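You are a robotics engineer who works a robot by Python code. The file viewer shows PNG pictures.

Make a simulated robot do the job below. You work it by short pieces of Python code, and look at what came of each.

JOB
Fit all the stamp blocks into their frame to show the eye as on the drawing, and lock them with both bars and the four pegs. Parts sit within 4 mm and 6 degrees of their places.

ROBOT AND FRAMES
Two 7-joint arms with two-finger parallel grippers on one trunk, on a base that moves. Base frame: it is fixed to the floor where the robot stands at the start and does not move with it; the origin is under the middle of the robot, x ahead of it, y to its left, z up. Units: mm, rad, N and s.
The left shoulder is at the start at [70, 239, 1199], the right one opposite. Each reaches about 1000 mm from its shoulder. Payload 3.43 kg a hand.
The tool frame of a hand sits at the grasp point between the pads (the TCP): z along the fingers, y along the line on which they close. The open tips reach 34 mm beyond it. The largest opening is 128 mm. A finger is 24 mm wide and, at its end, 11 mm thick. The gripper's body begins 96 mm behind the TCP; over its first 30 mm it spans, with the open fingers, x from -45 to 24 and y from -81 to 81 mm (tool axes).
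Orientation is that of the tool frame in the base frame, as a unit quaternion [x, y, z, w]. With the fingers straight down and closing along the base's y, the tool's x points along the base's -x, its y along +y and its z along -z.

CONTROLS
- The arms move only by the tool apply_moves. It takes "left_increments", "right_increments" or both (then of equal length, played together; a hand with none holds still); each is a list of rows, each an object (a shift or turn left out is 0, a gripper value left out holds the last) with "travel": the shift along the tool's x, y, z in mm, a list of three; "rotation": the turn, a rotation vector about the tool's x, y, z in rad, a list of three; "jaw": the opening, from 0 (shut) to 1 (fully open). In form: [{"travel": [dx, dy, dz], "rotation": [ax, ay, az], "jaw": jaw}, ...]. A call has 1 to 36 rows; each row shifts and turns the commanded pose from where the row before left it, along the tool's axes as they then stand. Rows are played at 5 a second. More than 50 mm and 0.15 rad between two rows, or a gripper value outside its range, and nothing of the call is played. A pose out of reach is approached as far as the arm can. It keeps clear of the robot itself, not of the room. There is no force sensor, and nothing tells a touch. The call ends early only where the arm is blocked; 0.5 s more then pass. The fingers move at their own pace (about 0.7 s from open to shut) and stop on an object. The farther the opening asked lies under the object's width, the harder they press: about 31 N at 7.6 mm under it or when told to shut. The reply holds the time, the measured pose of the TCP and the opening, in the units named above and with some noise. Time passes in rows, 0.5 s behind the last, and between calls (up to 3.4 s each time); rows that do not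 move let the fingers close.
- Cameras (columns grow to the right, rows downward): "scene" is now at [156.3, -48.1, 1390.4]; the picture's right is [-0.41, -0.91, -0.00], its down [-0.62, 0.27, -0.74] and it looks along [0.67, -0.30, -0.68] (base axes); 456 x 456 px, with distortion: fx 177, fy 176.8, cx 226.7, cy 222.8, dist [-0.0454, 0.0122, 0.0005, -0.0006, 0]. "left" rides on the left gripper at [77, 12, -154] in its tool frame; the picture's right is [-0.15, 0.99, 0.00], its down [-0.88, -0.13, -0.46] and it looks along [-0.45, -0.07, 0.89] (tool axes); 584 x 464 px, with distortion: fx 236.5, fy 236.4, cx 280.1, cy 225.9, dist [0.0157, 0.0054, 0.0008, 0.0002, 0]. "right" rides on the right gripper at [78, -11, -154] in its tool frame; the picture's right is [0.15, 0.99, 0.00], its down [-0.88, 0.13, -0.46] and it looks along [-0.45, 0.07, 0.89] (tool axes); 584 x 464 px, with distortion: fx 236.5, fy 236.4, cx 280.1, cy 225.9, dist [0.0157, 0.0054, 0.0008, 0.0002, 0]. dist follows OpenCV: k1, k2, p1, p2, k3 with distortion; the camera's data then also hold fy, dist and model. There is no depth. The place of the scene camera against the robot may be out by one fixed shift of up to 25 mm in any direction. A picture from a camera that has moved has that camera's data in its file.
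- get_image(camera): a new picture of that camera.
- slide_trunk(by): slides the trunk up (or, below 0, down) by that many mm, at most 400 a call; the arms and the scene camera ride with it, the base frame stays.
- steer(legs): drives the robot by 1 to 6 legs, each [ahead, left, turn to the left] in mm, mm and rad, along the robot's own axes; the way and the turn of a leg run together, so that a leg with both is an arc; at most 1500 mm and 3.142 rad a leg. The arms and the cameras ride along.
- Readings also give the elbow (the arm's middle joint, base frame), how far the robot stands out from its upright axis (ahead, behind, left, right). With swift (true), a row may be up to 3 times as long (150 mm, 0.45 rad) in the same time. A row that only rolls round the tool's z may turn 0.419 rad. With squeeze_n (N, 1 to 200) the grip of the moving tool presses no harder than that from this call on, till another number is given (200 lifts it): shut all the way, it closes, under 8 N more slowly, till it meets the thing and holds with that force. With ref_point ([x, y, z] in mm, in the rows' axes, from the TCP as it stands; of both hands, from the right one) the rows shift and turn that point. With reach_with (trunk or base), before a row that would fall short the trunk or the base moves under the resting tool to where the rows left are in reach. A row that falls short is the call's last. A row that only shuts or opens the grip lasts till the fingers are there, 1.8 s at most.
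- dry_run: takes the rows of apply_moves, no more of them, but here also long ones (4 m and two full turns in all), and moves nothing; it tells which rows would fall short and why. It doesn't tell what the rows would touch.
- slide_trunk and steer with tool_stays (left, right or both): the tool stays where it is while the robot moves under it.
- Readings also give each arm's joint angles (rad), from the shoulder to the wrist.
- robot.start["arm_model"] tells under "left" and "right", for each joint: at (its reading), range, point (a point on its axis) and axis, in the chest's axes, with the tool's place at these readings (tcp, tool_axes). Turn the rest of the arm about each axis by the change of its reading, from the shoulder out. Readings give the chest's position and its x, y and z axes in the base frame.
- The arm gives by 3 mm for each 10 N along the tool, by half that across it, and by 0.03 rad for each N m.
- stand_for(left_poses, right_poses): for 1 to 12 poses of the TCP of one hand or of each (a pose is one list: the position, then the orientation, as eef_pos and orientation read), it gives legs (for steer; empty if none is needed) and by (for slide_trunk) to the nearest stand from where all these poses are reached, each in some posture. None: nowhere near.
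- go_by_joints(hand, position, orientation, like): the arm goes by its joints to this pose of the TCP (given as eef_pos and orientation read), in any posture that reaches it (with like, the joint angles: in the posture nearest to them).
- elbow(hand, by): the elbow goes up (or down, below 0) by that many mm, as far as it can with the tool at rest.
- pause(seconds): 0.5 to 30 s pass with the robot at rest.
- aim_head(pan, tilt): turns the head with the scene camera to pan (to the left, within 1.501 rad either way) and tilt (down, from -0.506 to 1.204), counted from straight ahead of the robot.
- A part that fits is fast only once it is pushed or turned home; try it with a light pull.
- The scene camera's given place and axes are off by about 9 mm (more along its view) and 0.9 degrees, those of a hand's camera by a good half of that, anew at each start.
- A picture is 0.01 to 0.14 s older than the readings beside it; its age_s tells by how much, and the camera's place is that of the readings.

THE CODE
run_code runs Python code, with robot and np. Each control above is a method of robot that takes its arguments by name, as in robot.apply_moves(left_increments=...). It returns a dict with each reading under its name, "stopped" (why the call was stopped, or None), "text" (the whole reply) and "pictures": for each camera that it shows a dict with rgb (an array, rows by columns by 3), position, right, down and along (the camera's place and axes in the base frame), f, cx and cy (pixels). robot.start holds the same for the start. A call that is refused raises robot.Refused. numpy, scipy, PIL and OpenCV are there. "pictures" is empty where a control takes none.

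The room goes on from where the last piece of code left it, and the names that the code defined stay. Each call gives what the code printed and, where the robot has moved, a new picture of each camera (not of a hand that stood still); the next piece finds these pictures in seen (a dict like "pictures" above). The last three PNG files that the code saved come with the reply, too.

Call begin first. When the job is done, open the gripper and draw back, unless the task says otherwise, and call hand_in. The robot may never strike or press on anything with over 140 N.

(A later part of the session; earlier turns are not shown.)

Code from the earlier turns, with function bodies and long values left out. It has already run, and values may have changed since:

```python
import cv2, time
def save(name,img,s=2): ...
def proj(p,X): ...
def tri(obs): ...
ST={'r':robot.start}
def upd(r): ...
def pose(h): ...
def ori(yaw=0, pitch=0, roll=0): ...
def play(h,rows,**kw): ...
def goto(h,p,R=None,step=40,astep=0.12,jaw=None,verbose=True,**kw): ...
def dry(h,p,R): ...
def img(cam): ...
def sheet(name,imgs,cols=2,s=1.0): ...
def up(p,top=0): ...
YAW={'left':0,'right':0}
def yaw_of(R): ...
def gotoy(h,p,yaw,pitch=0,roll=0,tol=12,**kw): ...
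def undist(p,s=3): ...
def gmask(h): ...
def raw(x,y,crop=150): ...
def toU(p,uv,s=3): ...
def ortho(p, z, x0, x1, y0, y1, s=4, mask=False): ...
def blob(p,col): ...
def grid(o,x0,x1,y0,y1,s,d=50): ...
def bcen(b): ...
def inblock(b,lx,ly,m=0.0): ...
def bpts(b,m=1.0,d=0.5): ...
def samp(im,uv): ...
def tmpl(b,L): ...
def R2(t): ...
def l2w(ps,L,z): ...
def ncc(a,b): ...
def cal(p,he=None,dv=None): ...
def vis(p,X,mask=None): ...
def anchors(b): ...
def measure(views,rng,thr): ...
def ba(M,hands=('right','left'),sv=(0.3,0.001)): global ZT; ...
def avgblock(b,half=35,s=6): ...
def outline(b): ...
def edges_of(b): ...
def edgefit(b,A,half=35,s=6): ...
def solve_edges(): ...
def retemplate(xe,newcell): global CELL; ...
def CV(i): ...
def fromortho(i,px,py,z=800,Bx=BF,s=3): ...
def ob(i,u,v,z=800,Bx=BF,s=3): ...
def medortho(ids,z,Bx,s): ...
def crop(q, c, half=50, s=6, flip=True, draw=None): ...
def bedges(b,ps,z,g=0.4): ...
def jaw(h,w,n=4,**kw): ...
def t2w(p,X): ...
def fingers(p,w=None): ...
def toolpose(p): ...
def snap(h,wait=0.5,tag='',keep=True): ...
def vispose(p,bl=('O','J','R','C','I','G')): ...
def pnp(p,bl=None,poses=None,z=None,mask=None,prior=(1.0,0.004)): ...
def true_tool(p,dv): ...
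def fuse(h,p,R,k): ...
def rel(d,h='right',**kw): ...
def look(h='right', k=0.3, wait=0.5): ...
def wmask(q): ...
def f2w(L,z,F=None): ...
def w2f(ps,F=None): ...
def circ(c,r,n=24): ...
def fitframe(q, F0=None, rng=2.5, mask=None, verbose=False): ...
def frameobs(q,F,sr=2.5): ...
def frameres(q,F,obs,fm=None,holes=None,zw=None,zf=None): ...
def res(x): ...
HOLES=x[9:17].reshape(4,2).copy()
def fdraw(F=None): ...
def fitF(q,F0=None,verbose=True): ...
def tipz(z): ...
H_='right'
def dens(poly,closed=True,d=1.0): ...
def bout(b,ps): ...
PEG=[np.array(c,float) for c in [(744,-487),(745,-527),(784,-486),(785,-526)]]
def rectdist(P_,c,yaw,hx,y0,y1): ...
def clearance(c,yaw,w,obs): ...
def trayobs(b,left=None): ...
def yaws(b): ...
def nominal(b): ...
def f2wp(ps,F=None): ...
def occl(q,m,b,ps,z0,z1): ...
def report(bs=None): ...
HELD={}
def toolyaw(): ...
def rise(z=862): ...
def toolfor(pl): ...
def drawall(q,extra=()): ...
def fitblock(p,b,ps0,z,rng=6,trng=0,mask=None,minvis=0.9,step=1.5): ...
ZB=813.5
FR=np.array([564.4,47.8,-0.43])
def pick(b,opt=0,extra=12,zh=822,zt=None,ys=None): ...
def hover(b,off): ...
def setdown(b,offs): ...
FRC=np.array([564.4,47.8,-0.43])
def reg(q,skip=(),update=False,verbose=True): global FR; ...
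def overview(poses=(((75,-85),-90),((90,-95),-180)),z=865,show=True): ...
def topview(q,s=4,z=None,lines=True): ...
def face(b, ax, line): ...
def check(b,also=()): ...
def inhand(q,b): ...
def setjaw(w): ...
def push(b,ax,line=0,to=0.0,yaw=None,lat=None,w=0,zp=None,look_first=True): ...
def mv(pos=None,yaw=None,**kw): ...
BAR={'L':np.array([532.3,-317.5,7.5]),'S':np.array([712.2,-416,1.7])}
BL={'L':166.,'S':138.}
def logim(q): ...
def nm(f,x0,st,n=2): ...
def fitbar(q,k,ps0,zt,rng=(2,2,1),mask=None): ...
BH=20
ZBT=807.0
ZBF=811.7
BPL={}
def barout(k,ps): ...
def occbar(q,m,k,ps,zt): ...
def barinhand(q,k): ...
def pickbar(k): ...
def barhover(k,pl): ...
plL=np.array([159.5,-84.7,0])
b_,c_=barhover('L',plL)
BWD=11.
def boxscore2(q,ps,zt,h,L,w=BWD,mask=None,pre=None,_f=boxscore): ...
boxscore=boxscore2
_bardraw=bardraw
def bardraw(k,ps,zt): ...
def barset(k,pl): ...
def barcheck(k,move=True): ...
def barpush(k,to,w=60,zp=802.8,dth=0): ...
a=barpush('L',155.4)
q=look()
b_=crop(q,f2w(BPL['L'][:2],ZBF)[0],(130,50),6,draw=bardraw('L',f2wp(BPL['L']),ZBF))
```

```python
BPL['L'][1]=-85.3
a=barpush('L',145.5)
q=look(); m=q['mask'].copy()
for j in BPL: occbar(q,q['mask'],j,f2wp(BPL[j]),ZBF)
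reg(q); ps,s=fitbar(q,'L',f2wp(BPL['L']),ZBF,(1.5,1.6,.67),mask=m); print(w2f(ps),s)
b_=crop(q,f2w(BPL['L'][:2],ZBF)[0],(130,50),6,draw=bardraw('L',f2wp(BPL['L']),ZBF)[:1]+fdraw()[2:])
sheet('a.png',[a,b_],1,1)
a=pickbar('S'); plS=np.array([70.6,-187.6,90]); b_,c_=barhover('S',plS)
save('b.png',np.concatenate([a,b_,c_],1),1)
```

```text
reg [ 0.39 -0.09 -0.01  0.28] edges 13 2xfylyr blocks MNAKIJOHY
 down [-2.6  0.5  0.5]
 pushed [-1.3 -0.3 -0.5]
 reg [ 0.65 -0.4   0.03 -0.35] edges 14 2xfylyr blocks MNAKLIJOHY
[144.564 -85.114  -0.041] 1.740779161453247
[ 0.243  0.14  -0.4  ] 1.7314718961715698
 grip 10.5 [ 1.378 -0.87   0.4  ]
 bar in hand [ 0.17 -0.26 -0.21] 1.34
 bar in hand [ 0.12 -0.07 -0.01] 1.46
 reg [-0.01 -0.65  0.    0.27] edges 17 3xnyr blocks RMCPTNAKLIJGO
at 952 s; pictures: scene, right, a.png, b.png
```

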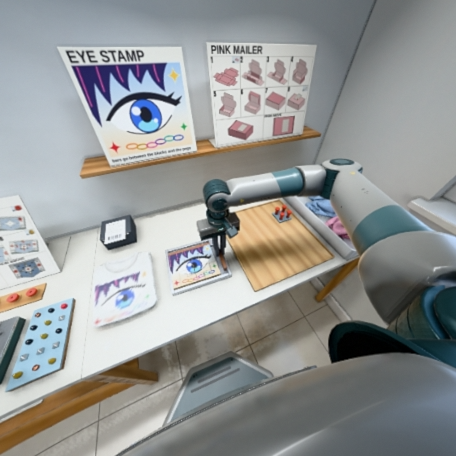

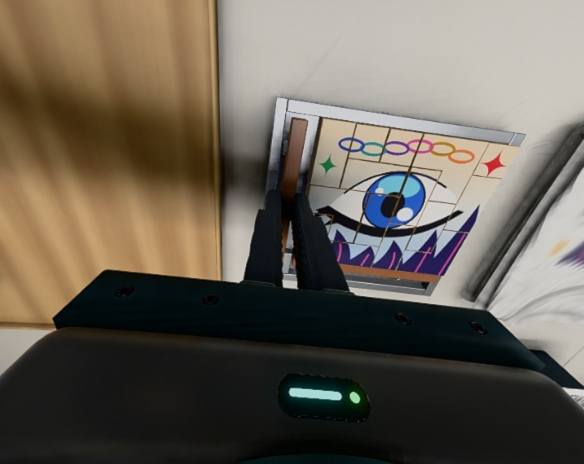

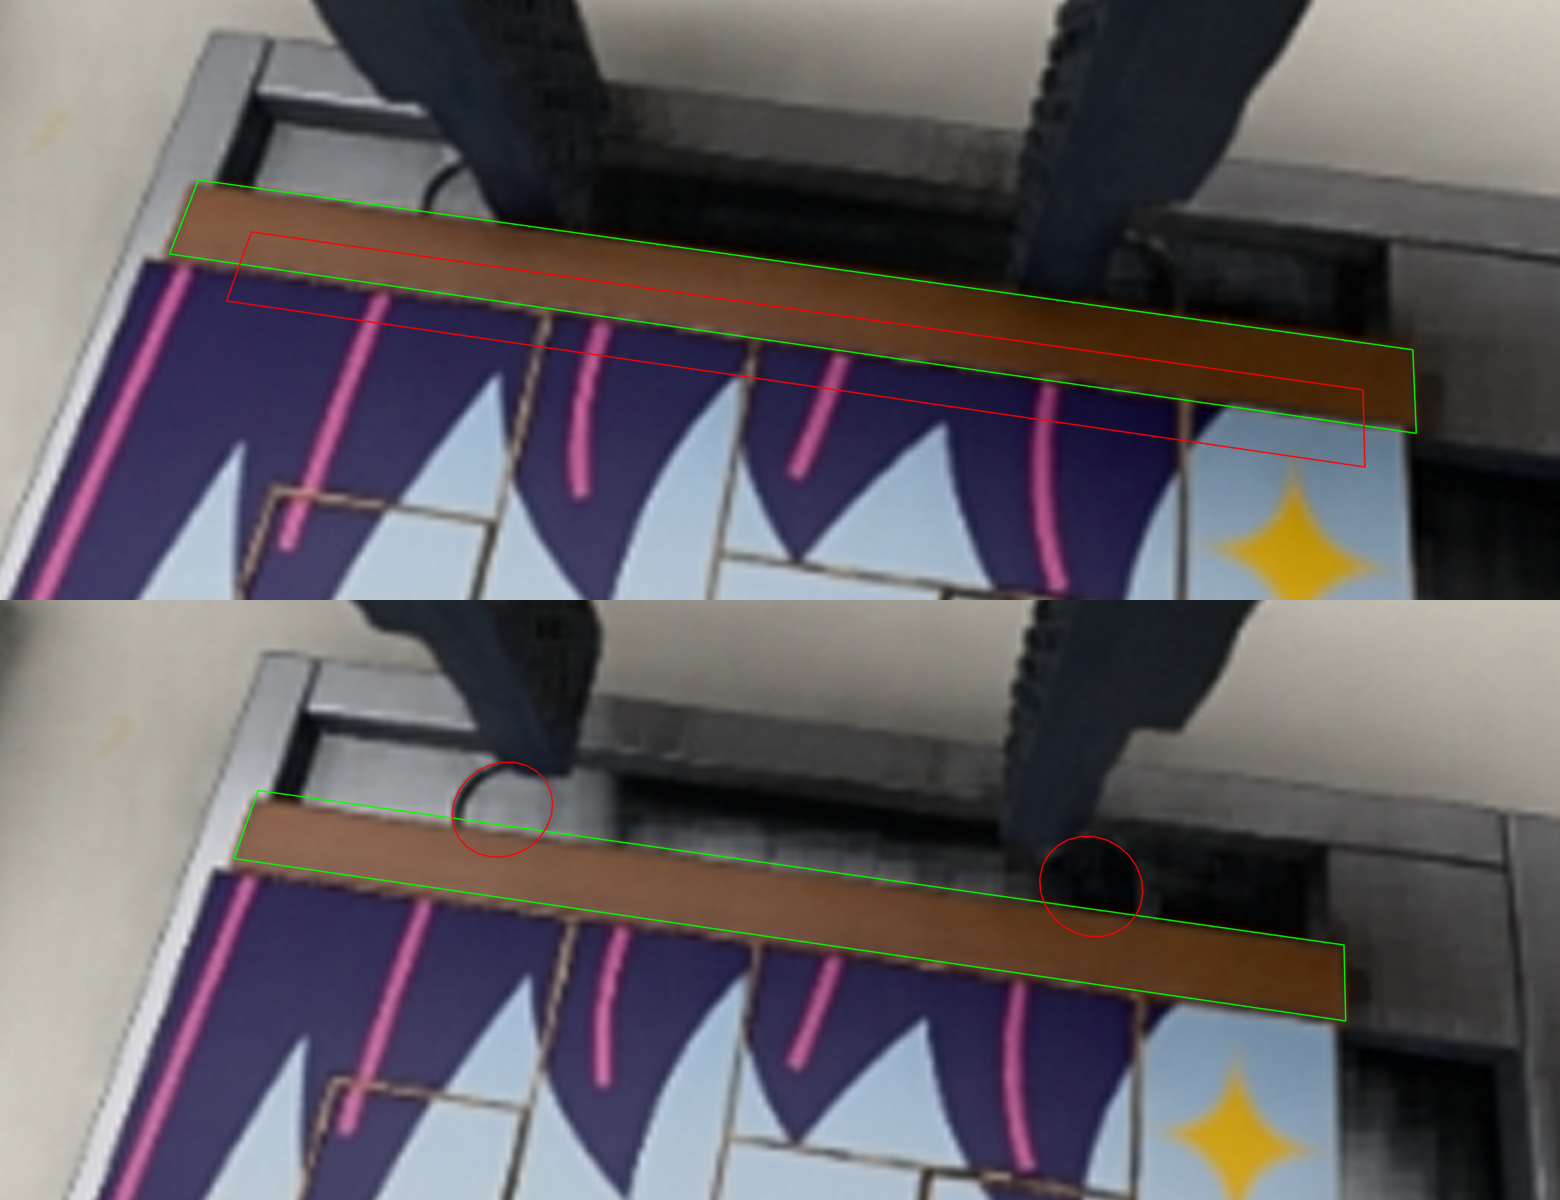

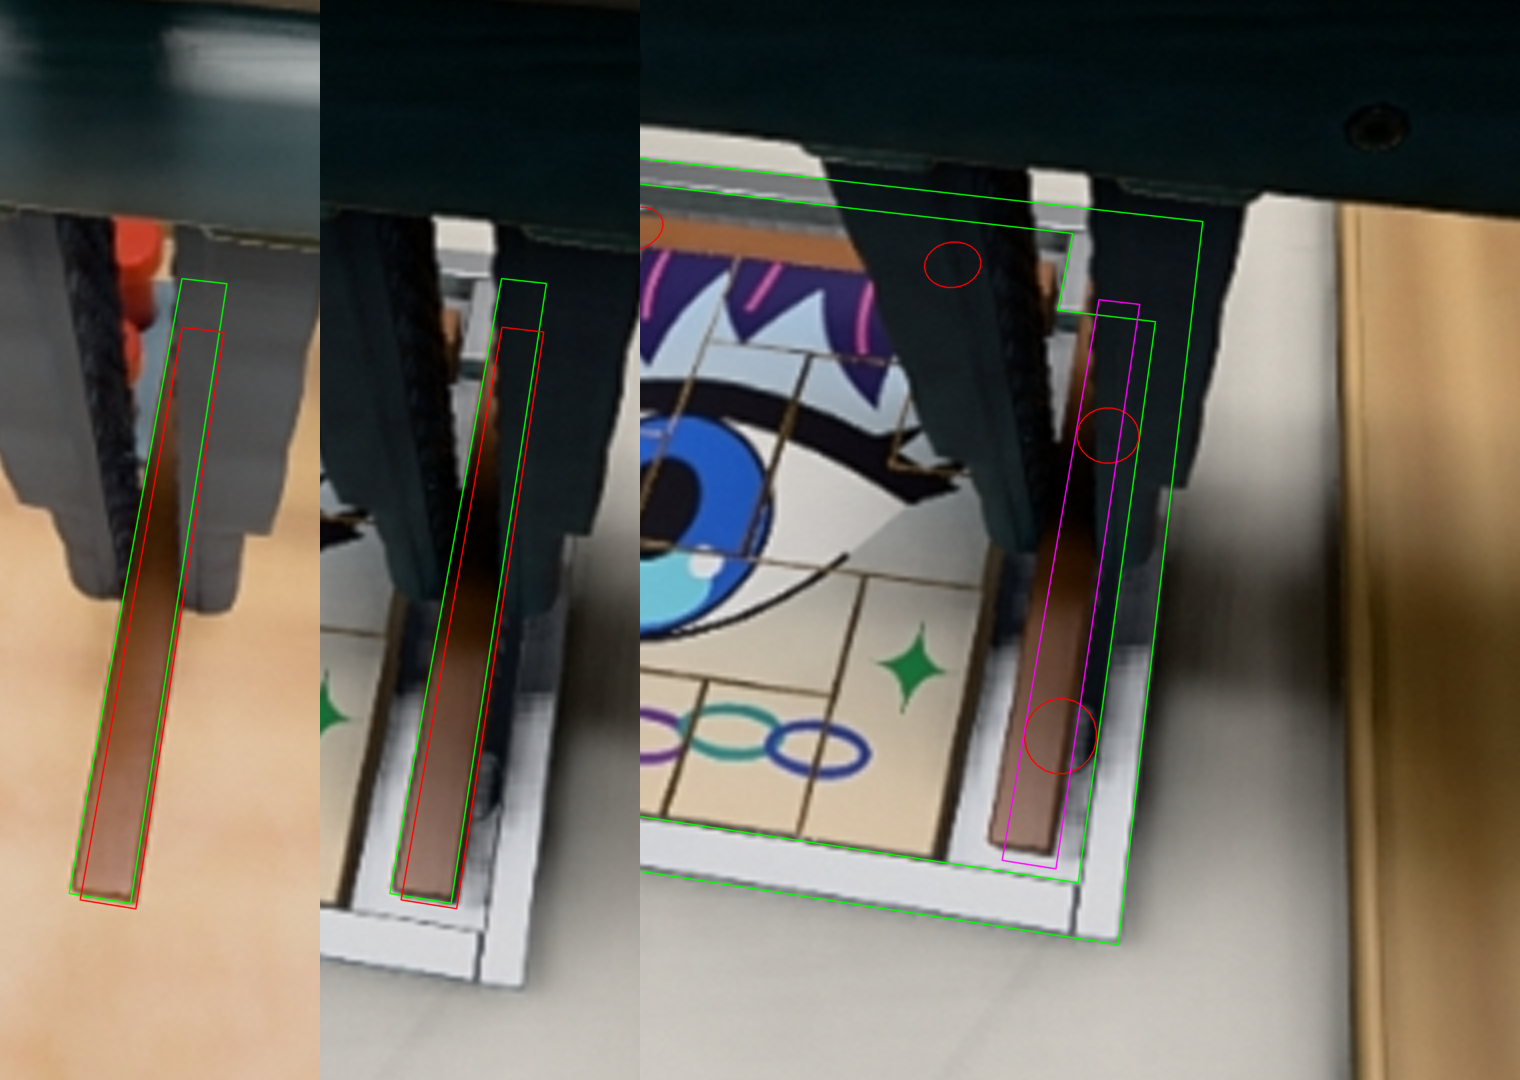

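```python
BPL['L']=np.array([144.6,-85.1,0]); plS=np.array([70.6,-188.0,90])
a=barset('S',plS); save('a.png',a,1)
assert abs(BPL['S'][1]+188)<2.5
a=barpush('S',-174.0,w=50)
q=look(); m=q['mask'].copy()
for j in BPL: occbar(q,q['mask'],j,f2wp(BPL[j]),ZBF)
reg(q); ps,s=fitbar(q,'S',f2wp(BPL['S']),ZBF,(1.5,2.4,.67),mask=m); print(w2f(ps),s); BPL['S']=w2f(ps)
b_=crop(q,f2w(BPL['S'][:2],ZBF)[0],(130,50),6,draw=bardraw('S',f2wp(BPL['S']),ZBF)[:1]+fdraw()[2:])
sheet('b.png',[a,b_],1,1)
```

```text
z 817.7 [-0.3  1.1 -0.2]
 z 809.7 [-1.1 -1.1 -1. ]
 z 805.7 [-1.9  0.7 -0.1]
 floor [0.1 0.3 0.7] [133.0, 0.8, 1200.9]
 reg [ 0.13 -0.52  0.05  0.59] edges 21 xnyr blocks RMCPTNKLGY
bar S [  70.26 -188.02   90.21] score 2.16
 reg [ 0.39 -0.01  0.02 -0.15] edges 19 xfxnyr blocks PTLJGOHY
 down [-0.2 -0.3  0.2]
 pushed [-0.4  0.2  0.2]
 reg [ 0.19 -0.39 -0.06 -0.65] edges 16 xfxnyr blocks PTKLIJGOHY
[  70.783 -172.858   90.434] 2.388345956802368
at 974 s; pictures: scene, right, a.png, b.png
```

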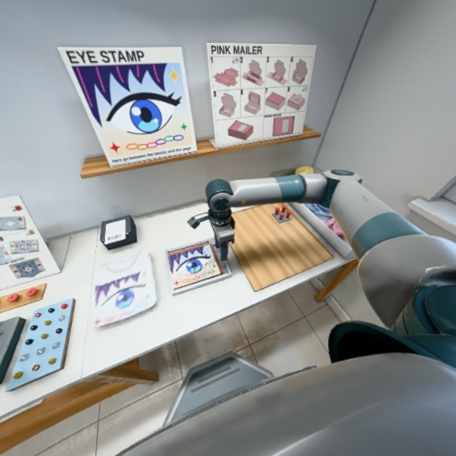

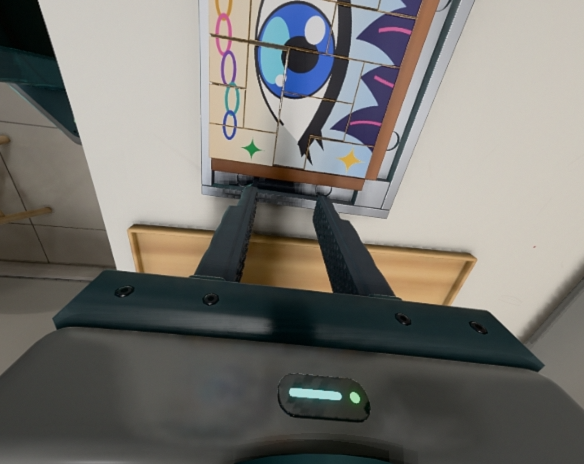

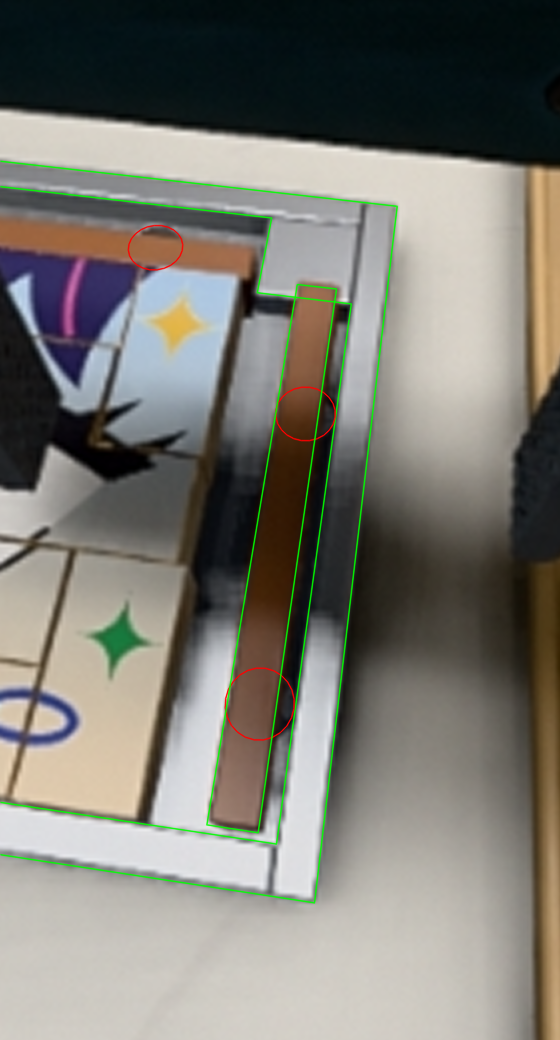

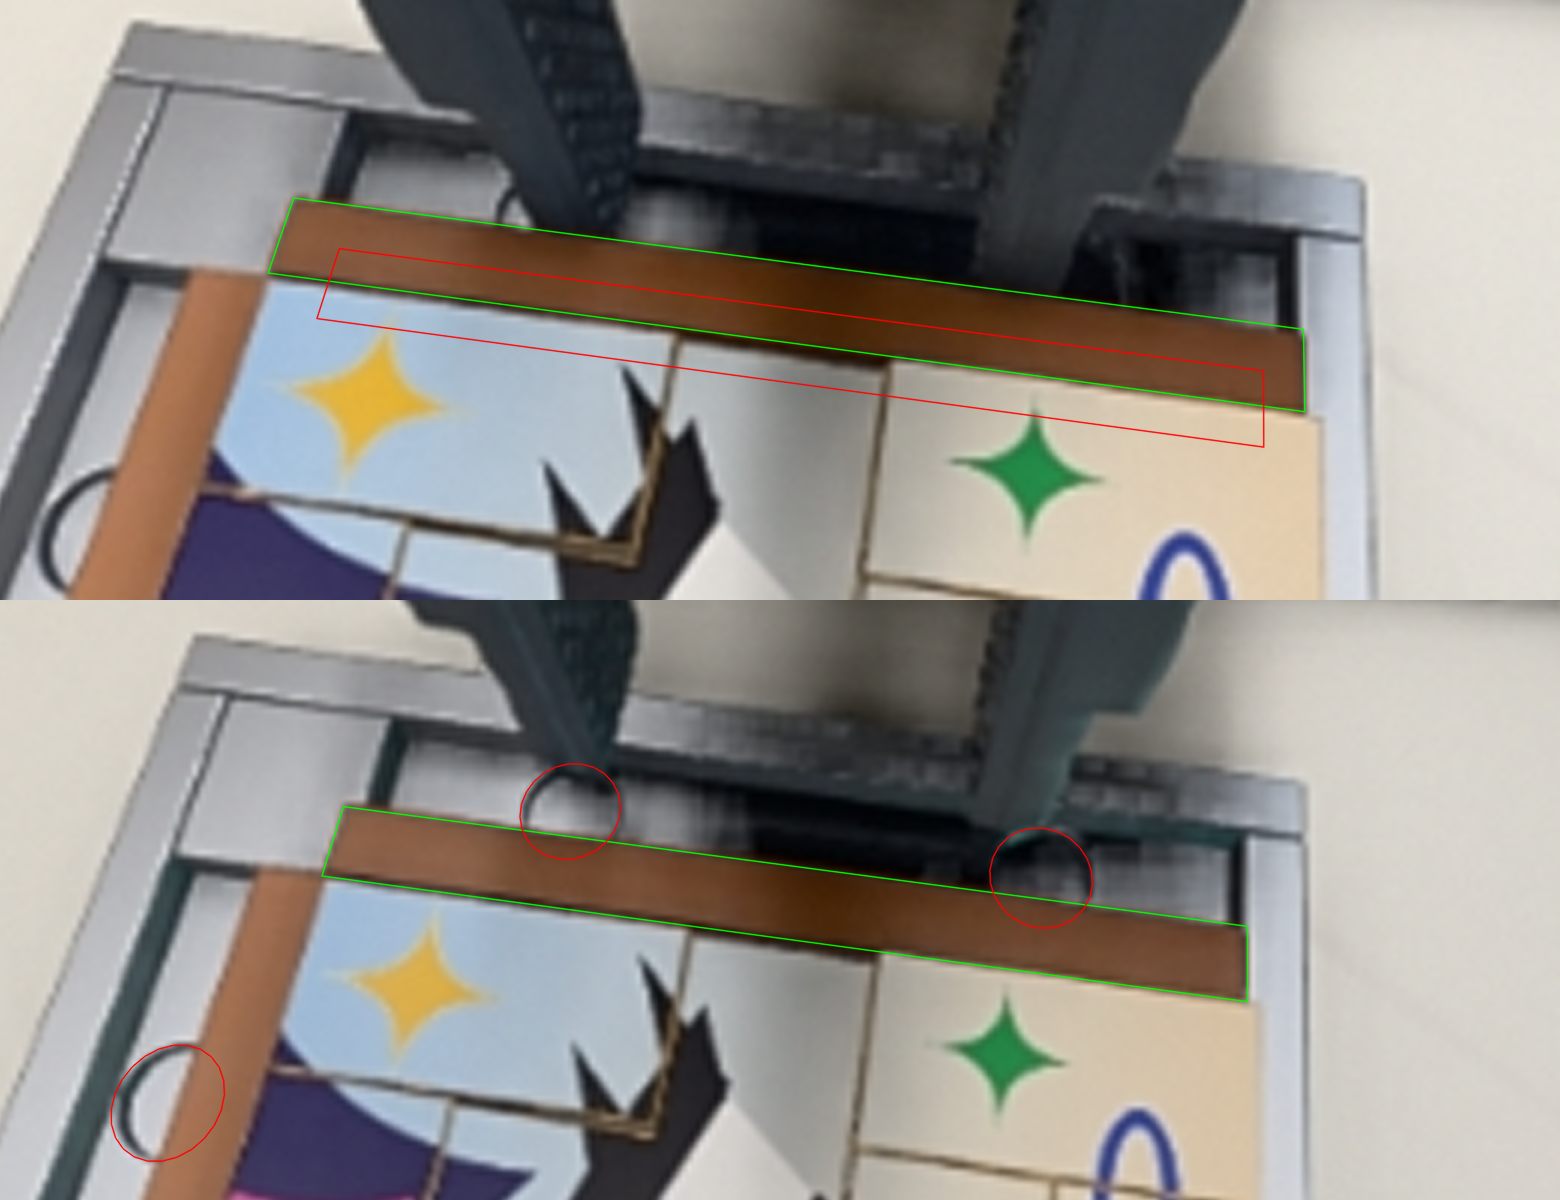

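```python
_look=look
def look(h='right',k=0.3,wait=0.5):
    q=_look(h,k,wait); q['mask0']=q['mask'].copy(); return q
_reg=reg
def reg(q,skip=(),update=False,verbose=True):
    # bars and pegs hide frame edges but not block tops
    global frameobs
    extra=np.full((464,584),255,np.uint8)
    for j in BPL: occbar(q,extra,j,f2wp(BPL[j],FRC),ZBF)
    for c in PEGIN.values(): occpeg(q,q['mask'],f2w(c[:2],0,FRC)[0,:2],c[2])
    fo=frameobs
    def fo2(qq,F,sr): qq=dict(qq); qq['mask']=qq['mask']&extra; return fo(qq,F,sr)
    frameobs=fo2
    try: return _reg(q,skip,update,verbose)
    finally: frameobs=fo
PEGIN={}
def occpeg(q,m,c,zt,L=44):
    P_=np.r_[np.c_[circ(c,11.5),np.full(25,zt)],np.c_[circ(c,11.5),np.full(25,zt-13)],np.c_[circ(c,9),np.full(25,zt-L)]]
    uv=proj(q,P_)
    if np.abs(uv).max()<3000: cv2.fillConvexPoly(m,cv2.convexHull(np.round(uv).astype(np.int32)),0)
t=overview((((80,-95),-90),((85,-100),-180)))
HV=[]
for L,y in (((161,-105),-90),((161,-205),-90),((175,-180),0),((100,-180),0)):
    c=f2w(L,0,FRC)[0,:2]; mv([*c,tipz(826)],y,w=128); q=look(); reg(q); q['F']=FR.copy(); HV.append(q)
def holeview(q,c,F,z,half=16,s=20):
    g=half-(np.arange(2*half*s)+.5)/s; X,Y=np.meshgrid(g,g,indexing='ij'); uv=proj(q,f2w(np.c_[X.ravel(),Y.ravel()]+c,z,F)).astype(np.float32)
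    o=cv2.remap(q['rgb'],uv[:,0].reshape(X.shape),uv[:,1].reshape(X.shape),cv2.INTER_CUBIC)
    o=(255*(o/255.)**.6).astype(np.uint8)
    for a in range(0,360,30): cv2.circle(o,(int(half*s+8.5*s*np.cos(np.radians(a))),int(half*s+8.5*s*np.sin(np.radians(a)))),2,(255,0,0),-1)
    return o
sheet('a.png',[holeview(q,HOLES[i],q['F'],791.3) for i,q in enumerate(HV)],2,1); save('b.png',t,1)
```

```text
reg [ 0.12 -0.89  0.15 -0.6 ] edges 23 xfxnyl blocks 
 reg [-0.31 -0.14  0.01  0.3 ] edges 29 01xfylyr blocks 
R(-0.7,0.3,-0.2)  M(-1.3,0.4,0.1)  C(-0.5,0.9,0.4)  P(-0.6,0.8,0.2)  T(-0.4,-0.0,-0.1)  N(-1.1,1.1,0.2)  A(-1.2,0.3,0.4)  K(-0.5,1.5,0.3)  L(-0.7,0.2,0.1)  I(-1.7,1.1,-1.2)  J(-0.5,1.9,0.0)  G(-0.4,0.8,0.2)  O(-0.8,2.2,-0.9)  H(-0.8,1.6,0.4)  Y(-1.5,2.0,0.2)
 reg [-0.54 -0.5   0.05  0.03] edges 26 01xfyl blocks RMCPTNAKIJHY
 reg [-0.44 -0.64  0.07  0.61] edges 22 123xfxnyr blocks TLJGOHY
 reg [-0.06 -0.43 -0.04  0.86] edges 22 0123xfyr blocks MNAKLIJOHY
 reg [-0.13 -1.01 -0.   -0.25] edges 31 3xfxnyr blocks RMCPTNKLGOY
at 990 s; pictures: scene, right, a.png, b.png
```

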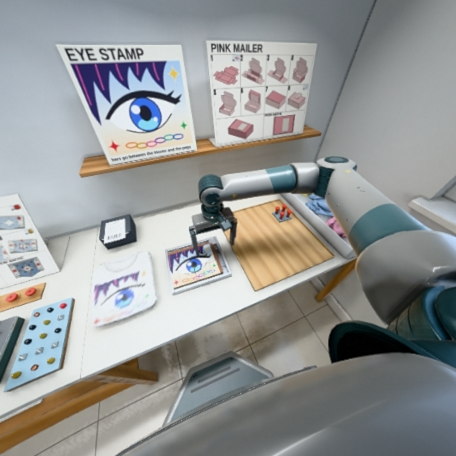

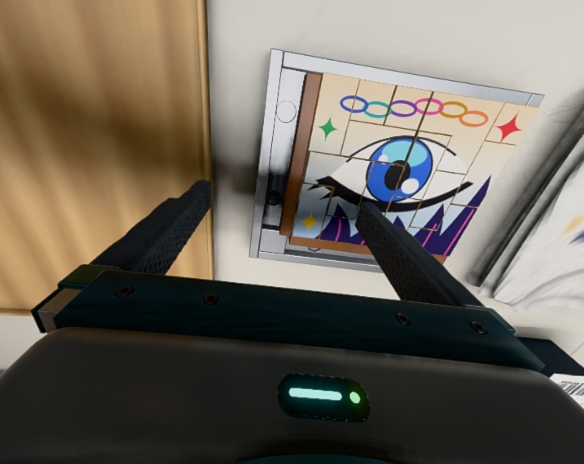

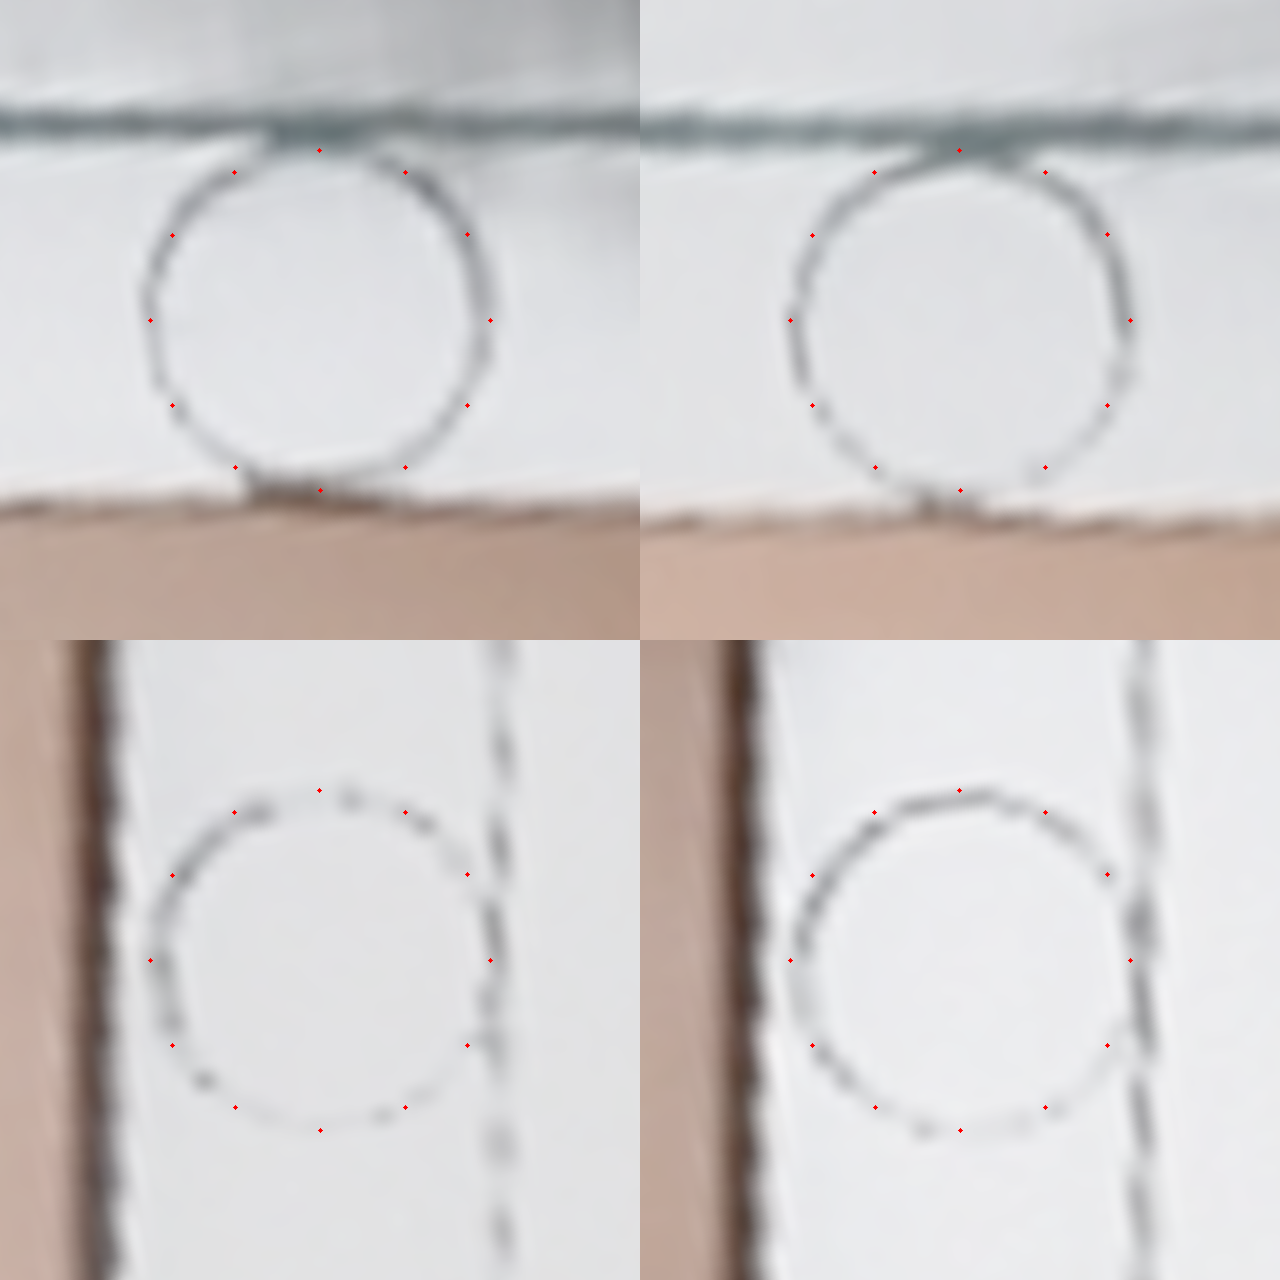

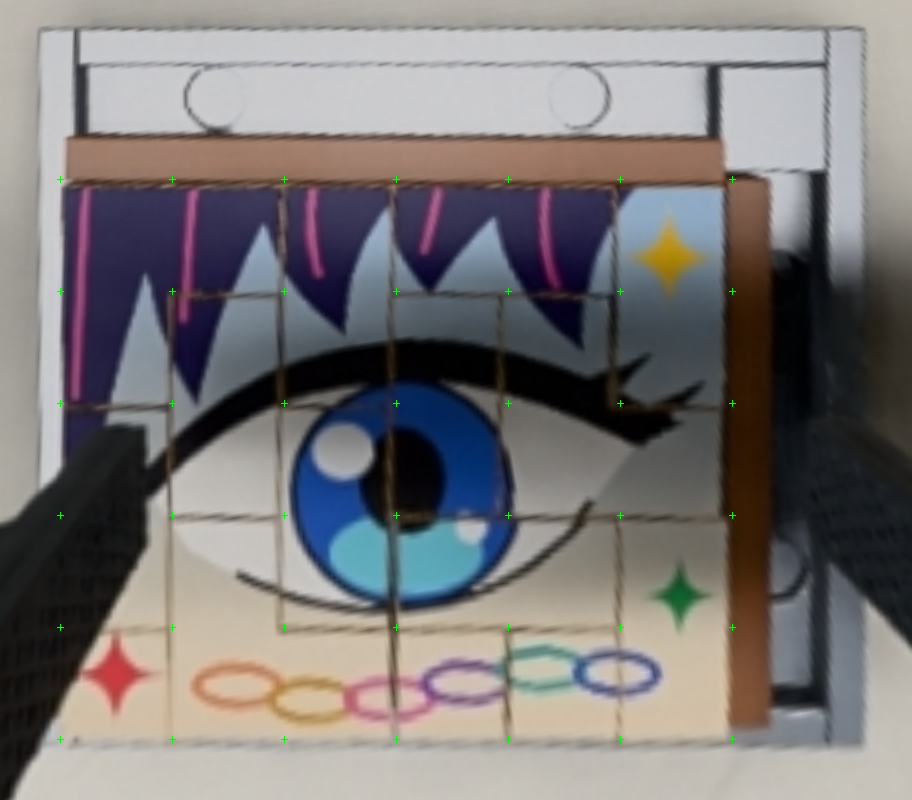

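```python
HOLES=np.array([[160.7,-34.2],[160.8,-134.2],[110.1,-188.8],[30.2,-188.8]])
PV=[]
for pos,y,pit in [((775,-505,850),0,0),((765,-515,850),-90,0),((755,-505,850),-180,0),((740,-470,850),-60,35)]:
    rise(865); mv([pos[0],pos[1],tipz(865)],y,w=128); mv([pos[0],pos[1],tipz(pos[2])],y,pitch=pit); PV.append(look())
mv([740,-470,tipz(865)],-60)
def pegdraw(c,zt,rh=10.5,hh=11,rs=8,zb=795):
    return [np.c_[circ(c,rh,48),np.full(49,zt)],(np.c_[circ(c,rh,48),np.full(49,zt-hh)],(255,255,0)),(np.c_[circ(c,rs,48),np.full(49,zb)],(0,255,255))]
ims=[crop(q,[765,-506,812],55,7,draw=sum([pegdraw(c,831) for c in PEG],[])) for q in PV]
sheet('a.png',ims,2,1)
```

```text
at 1013 s; pictures: scene, right, a.png
```

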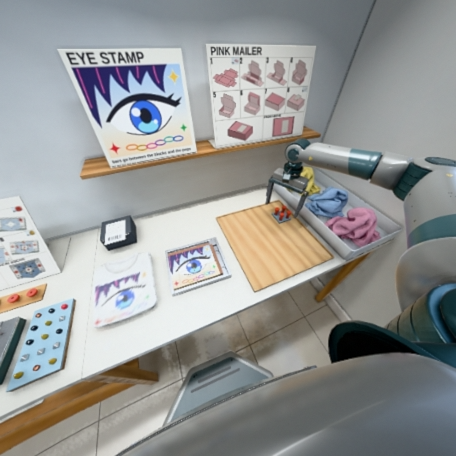

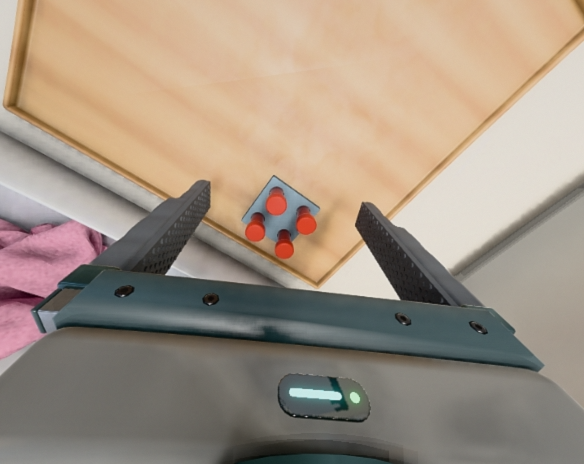

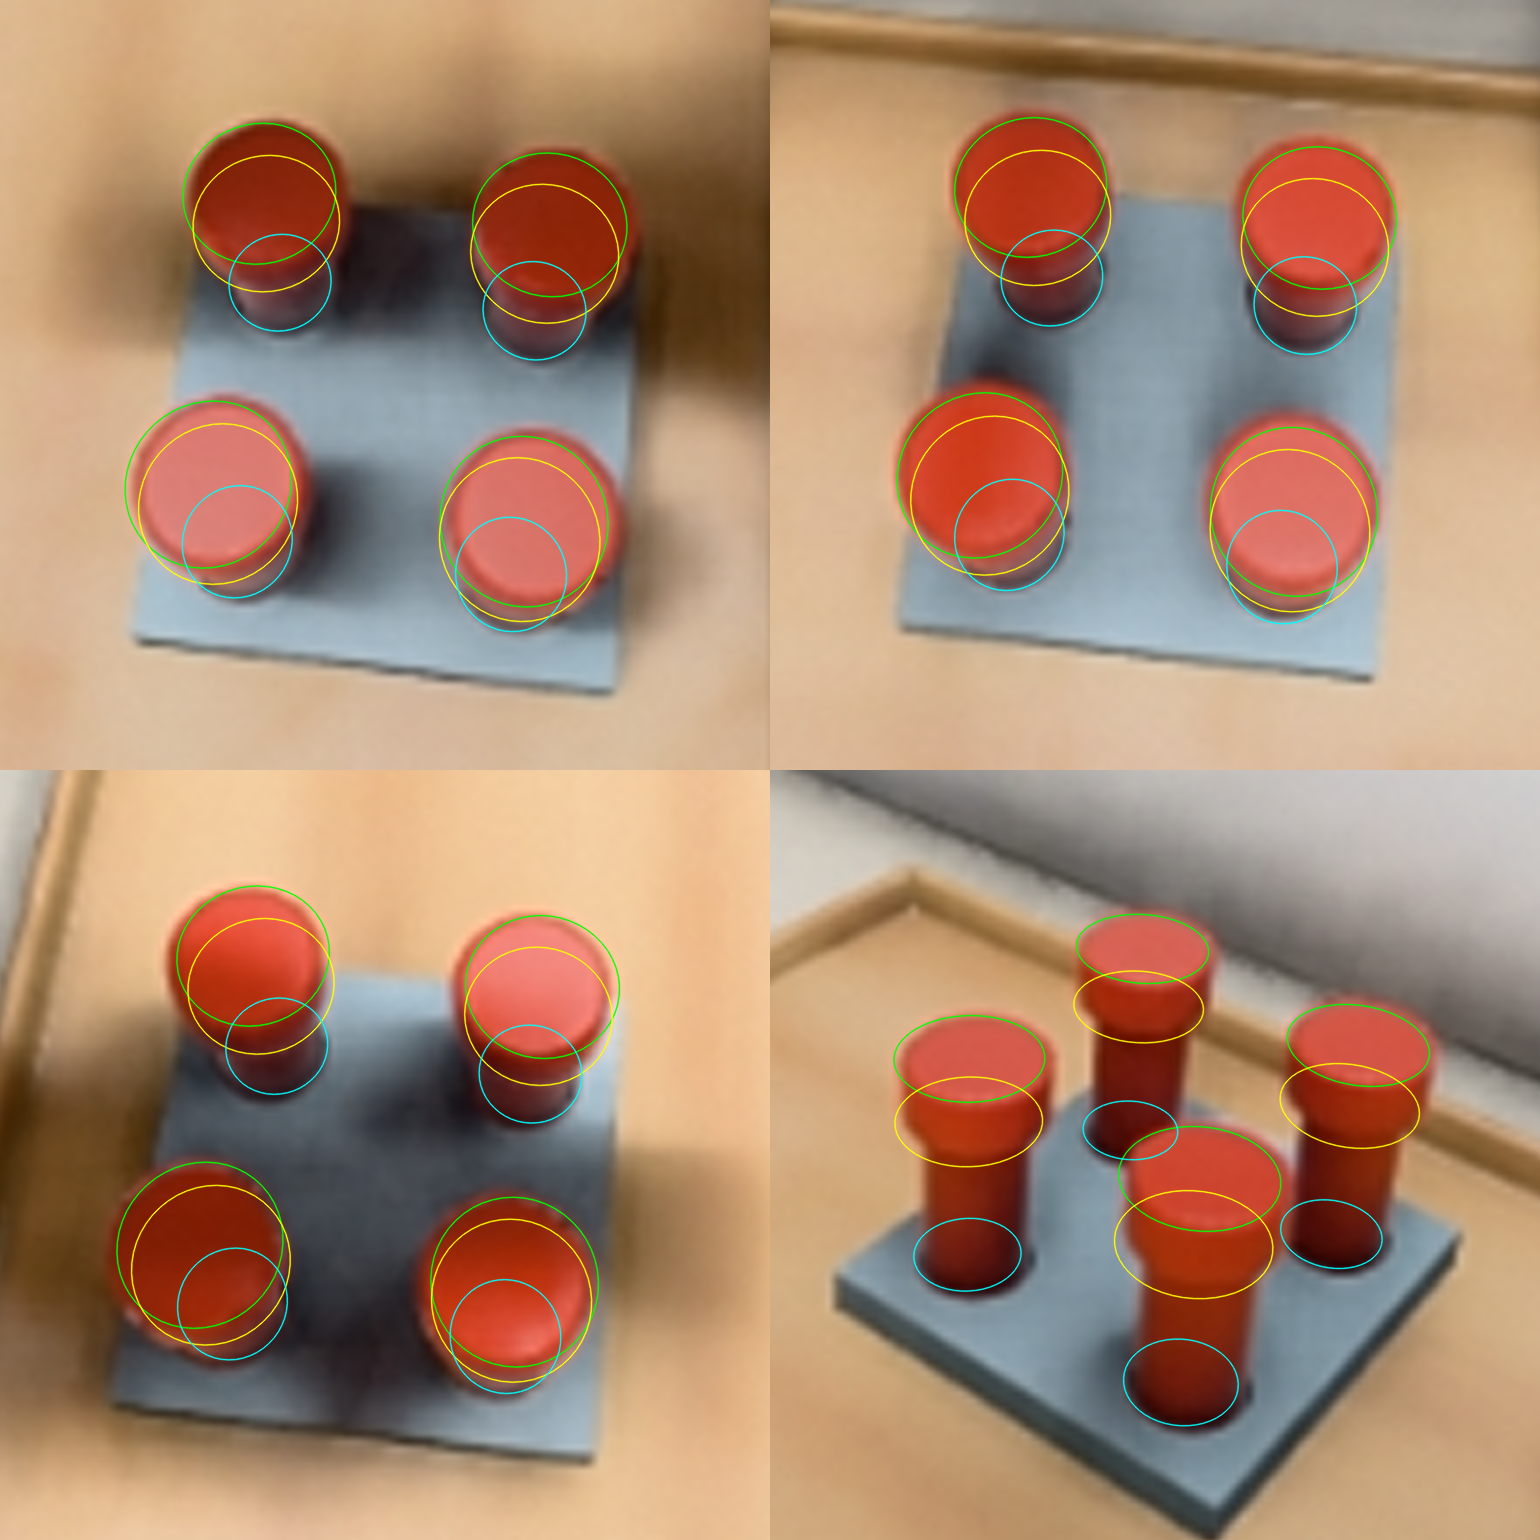

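```python
def redim(q):
    f=q['rgb'].astype(np.float32)+8; return np.log(f[...,0]/f[...,1])
def circscore(q,im,c,z,r,angs,mask):
    N=np.c_[np.cos(angs),np.sin(angs)]; A=np.c_[c+N*(r+.6),np.full(len(N),z)];B=np.c_[c+N*(r-.6),np.full(len(N),z)]
    ok=vis(q,A,mask)&vis(q,B,mask)
    return (samp(im,proj(q,B))-samp(im,proj(q,A)))[:,0].clip(-.1,.4)@ok/len(N)
def fitpeg(q,c0,zt,r=11,span=105,mask=None):
    im=redim(q); v=c0-q['position'][:2]; a=np.arctan2(v[1],v[0])+np.radians(np.linspace(-span,span,43)); mask=q['mask'] if mask is None else mask
    f=lambda c:-circscore(q,im,np.array(c),zt,r,a,mask); g=np.arange(-3,3.1,.5)
    x=np.array(min([c0+[dx,dy] for dx in g for dy in g],key=f)); r_=nm(f,x,[.3,.3],1); return r_.x,-r_.fun
for zt in (830,831,832):
  for r in (10.7,11.0):
    R_=np.array([[np.r_[fitpeg(q,c,zt,r)[0],fitpeg(q,c,zt,r)[1]] for q in PV] for c in PEG]); print(zt,r,R_[...,:2].std(1).mean().round(2),R_[...,2].mean().round(3))
ZPT=831.; R_=np.array([[fitpeg(q,c,ZPT,10.8)[0] for q in PV] for c in PEG]); print(R_.mean(1),R_.std(1)); PEG=list(R_.mean(1))
def pickpeg(i,y):
    c=PEG[i]; rise(870); mv([*c,tipz(870)],y,w=50); mv([*c,tipz(842)],y,step=12)
    q=look(); cc,s=fitpeg(q,c,ZPT,10.8); print(' peg off',(cc-c).round(2),round(s,2)); c=(cc*2+c)/3
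    mv([*c,tipz(842)],y,w=29,k=0); e=mv([*c,tipz(828)],step=4,k=0); assert e[2]<2.6; e=mv([*c,tipz(819)],step=4,k=0); assert e[2]<2.6
    wd=jaw(H_,0,1,squeeze_n=25); print(' grip',wd,e.round(1)); assert abs(wd-22)<2
    HELD.clear(); HELD.update(b='peg',dz=12.,w=22)
    for z in (822,826,832): e=mv([*c,tipz(z)],step=2,k=0); print(' lift',z,e.round(1)); assert e[2]>-2.8,'peg sticks'
    mv([*c,tipz(885)],step=12,k=0)
pickpeg(0,-45)
q=look(); save('a.png',crop(q,t2w(q,[0,0,40]),(45,40),12,draw=[t2w(q,np.c_[circ((0,0),r,48),np.full(49,z)]) for r,z in ((11,22),(8,66))]),1)
```

```text
830 10.7 0.34 0.324
830 11.0 0.28 0.325
831 10.7 0.59 0.325
831 11.0 0.71 0.325
832 10.7 1.06 0.326
832 11.0 1.14 0.324
[[ 744.208 -488.208]
 [ 745.452 -527.788]
 [ 783.607 -487.047]
 [ 784.748 -526.176]] [[0.338 0.431]
 [0.719 0.628]
 [0.837 0.567]
 [0.865 0.897]]
 peg off [-0.5 -0.8] 0.4
 grip 20.6 [1.  0.4 1. ]
 lift 822 [ 0.7 -0.6 -0.5]
 lift 826 [-0.2  0.6  1. ]
 lift 832 [0.8 0.8 0.4]
at 1027 s; pictures: scene, right, a.png
```

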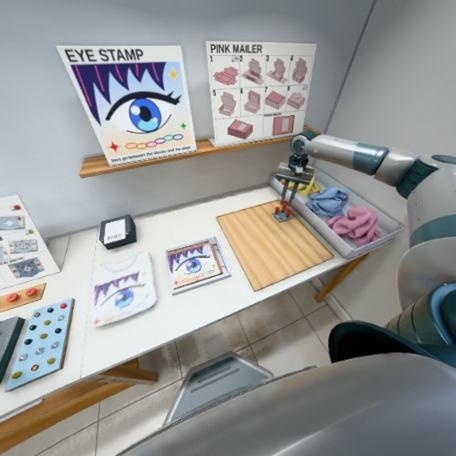

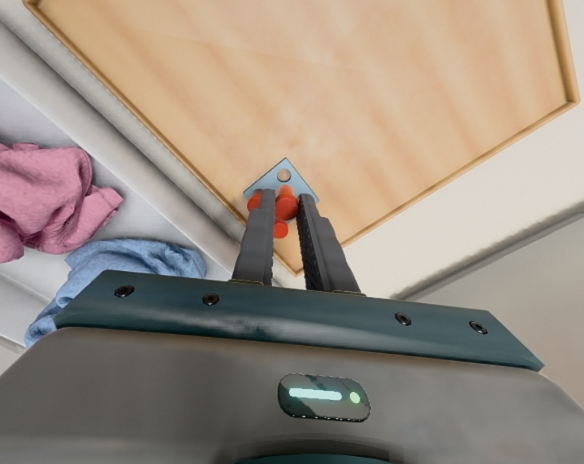

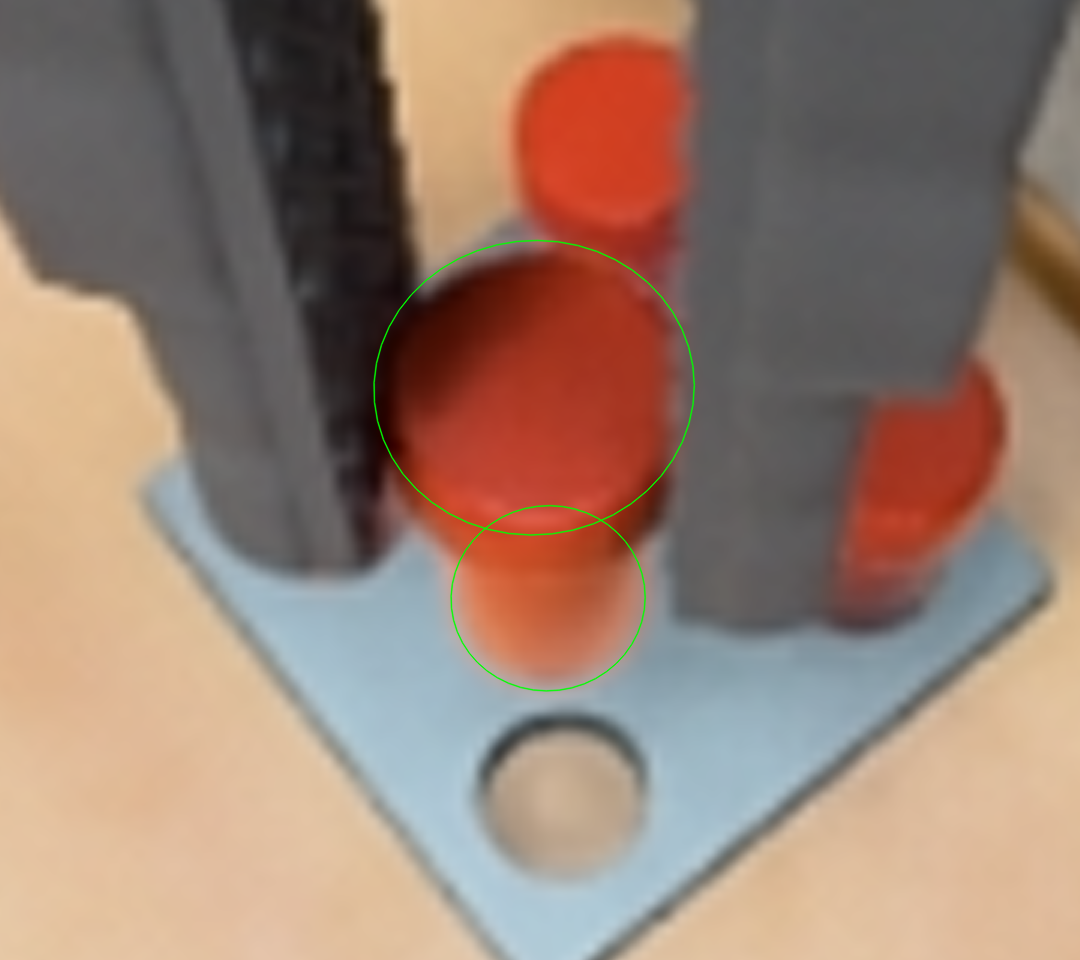

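```python
ZPT=829.8; PLEN=43.; HELD['dz']=10.8
def peginhand(q,verbose=True):
    im=redim(q); full=np.full((464,584),255,np.uint8)
    def sc(c,z,r,angs):
        N=np.c_[np.cos(angs),np.sin(angs)]; A=t2w(q,np.c_[c+N*(r+.6),np.full(len(N),z)]);B=t2w(q,np.c_[c+N*(r-.6),np.full(len(N),z)])
        return (samp(im,proj(q,B))-samp(im,proj(q,A)))[:,0].clip(-.1,.5).mean()
    zt=34-HELD['dz']; g=np.arange(-3,3.01,.25)
    ft=lambda c:-sc(np.array(c),zt,10.6,np.radians(np.linspace(125,235,23)))
    fb=lambda c:-sc(np.array(c),zt+PLEN,7.6,np.radians(np.linspace(-80,80,23)))
    o=[]
    for f in (ft,fb):
        x=np.array(min([(a,b) for a in g for b in g[6:-6]],key=f)); o.append(nm(f,x,[.2,.2],1).x)
    if verbose: print(' head',o[0].round(2),'foot',o[1].round(2))
    occpeg(q,q['mask'],t2w(q,[0,0,zt])[:2],q['tp'][2]-zt)
    return o
def pegview(q,i,o,half=(40,36),s=12):
    zt=34-HELD['dz']
    return crop(q,t2w(q,[0,0,58]),half,s,draw=[t2w(q,np.c_[circ(o[0],10.6,48),np.full(49,zt)]),t2w(q,np.c_[circ(o[1],7.6,48),np.full(49,zt+PLEN)]),(f2w(circ(HOLES[i],8.4,48),791.3),(0,120,255))])
def toolpeg(i,foot,y,z,off=(0,0)):
    R=ori(y); return np.r_[f2w(HOLES[i]+off,0)[0,:2]-R.apply([foot[0],foot[1],0])[:2],tipz(z)]
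y=-90; i=0
mv(toolpeg(i,(0,0),y,885),y); mv(toolpeg(i,(0,0),y,848),y,step=10)
q=look(); o=peginhand(q); reg(q)
save('a.png',np.concatenate([pegview(q,i,o),crop(q,t2w(q,[0,0,58]),(40,36),12)],1),.9)
```

```text
head [ 0.26 -0.17] foot [-0.49  0.06]
 reg [-0.58 -0.13 -0.    0.45] edges 0  blocks RMCPTNAKLJO
at 1033 s; pictures: scene, right, a.png
```

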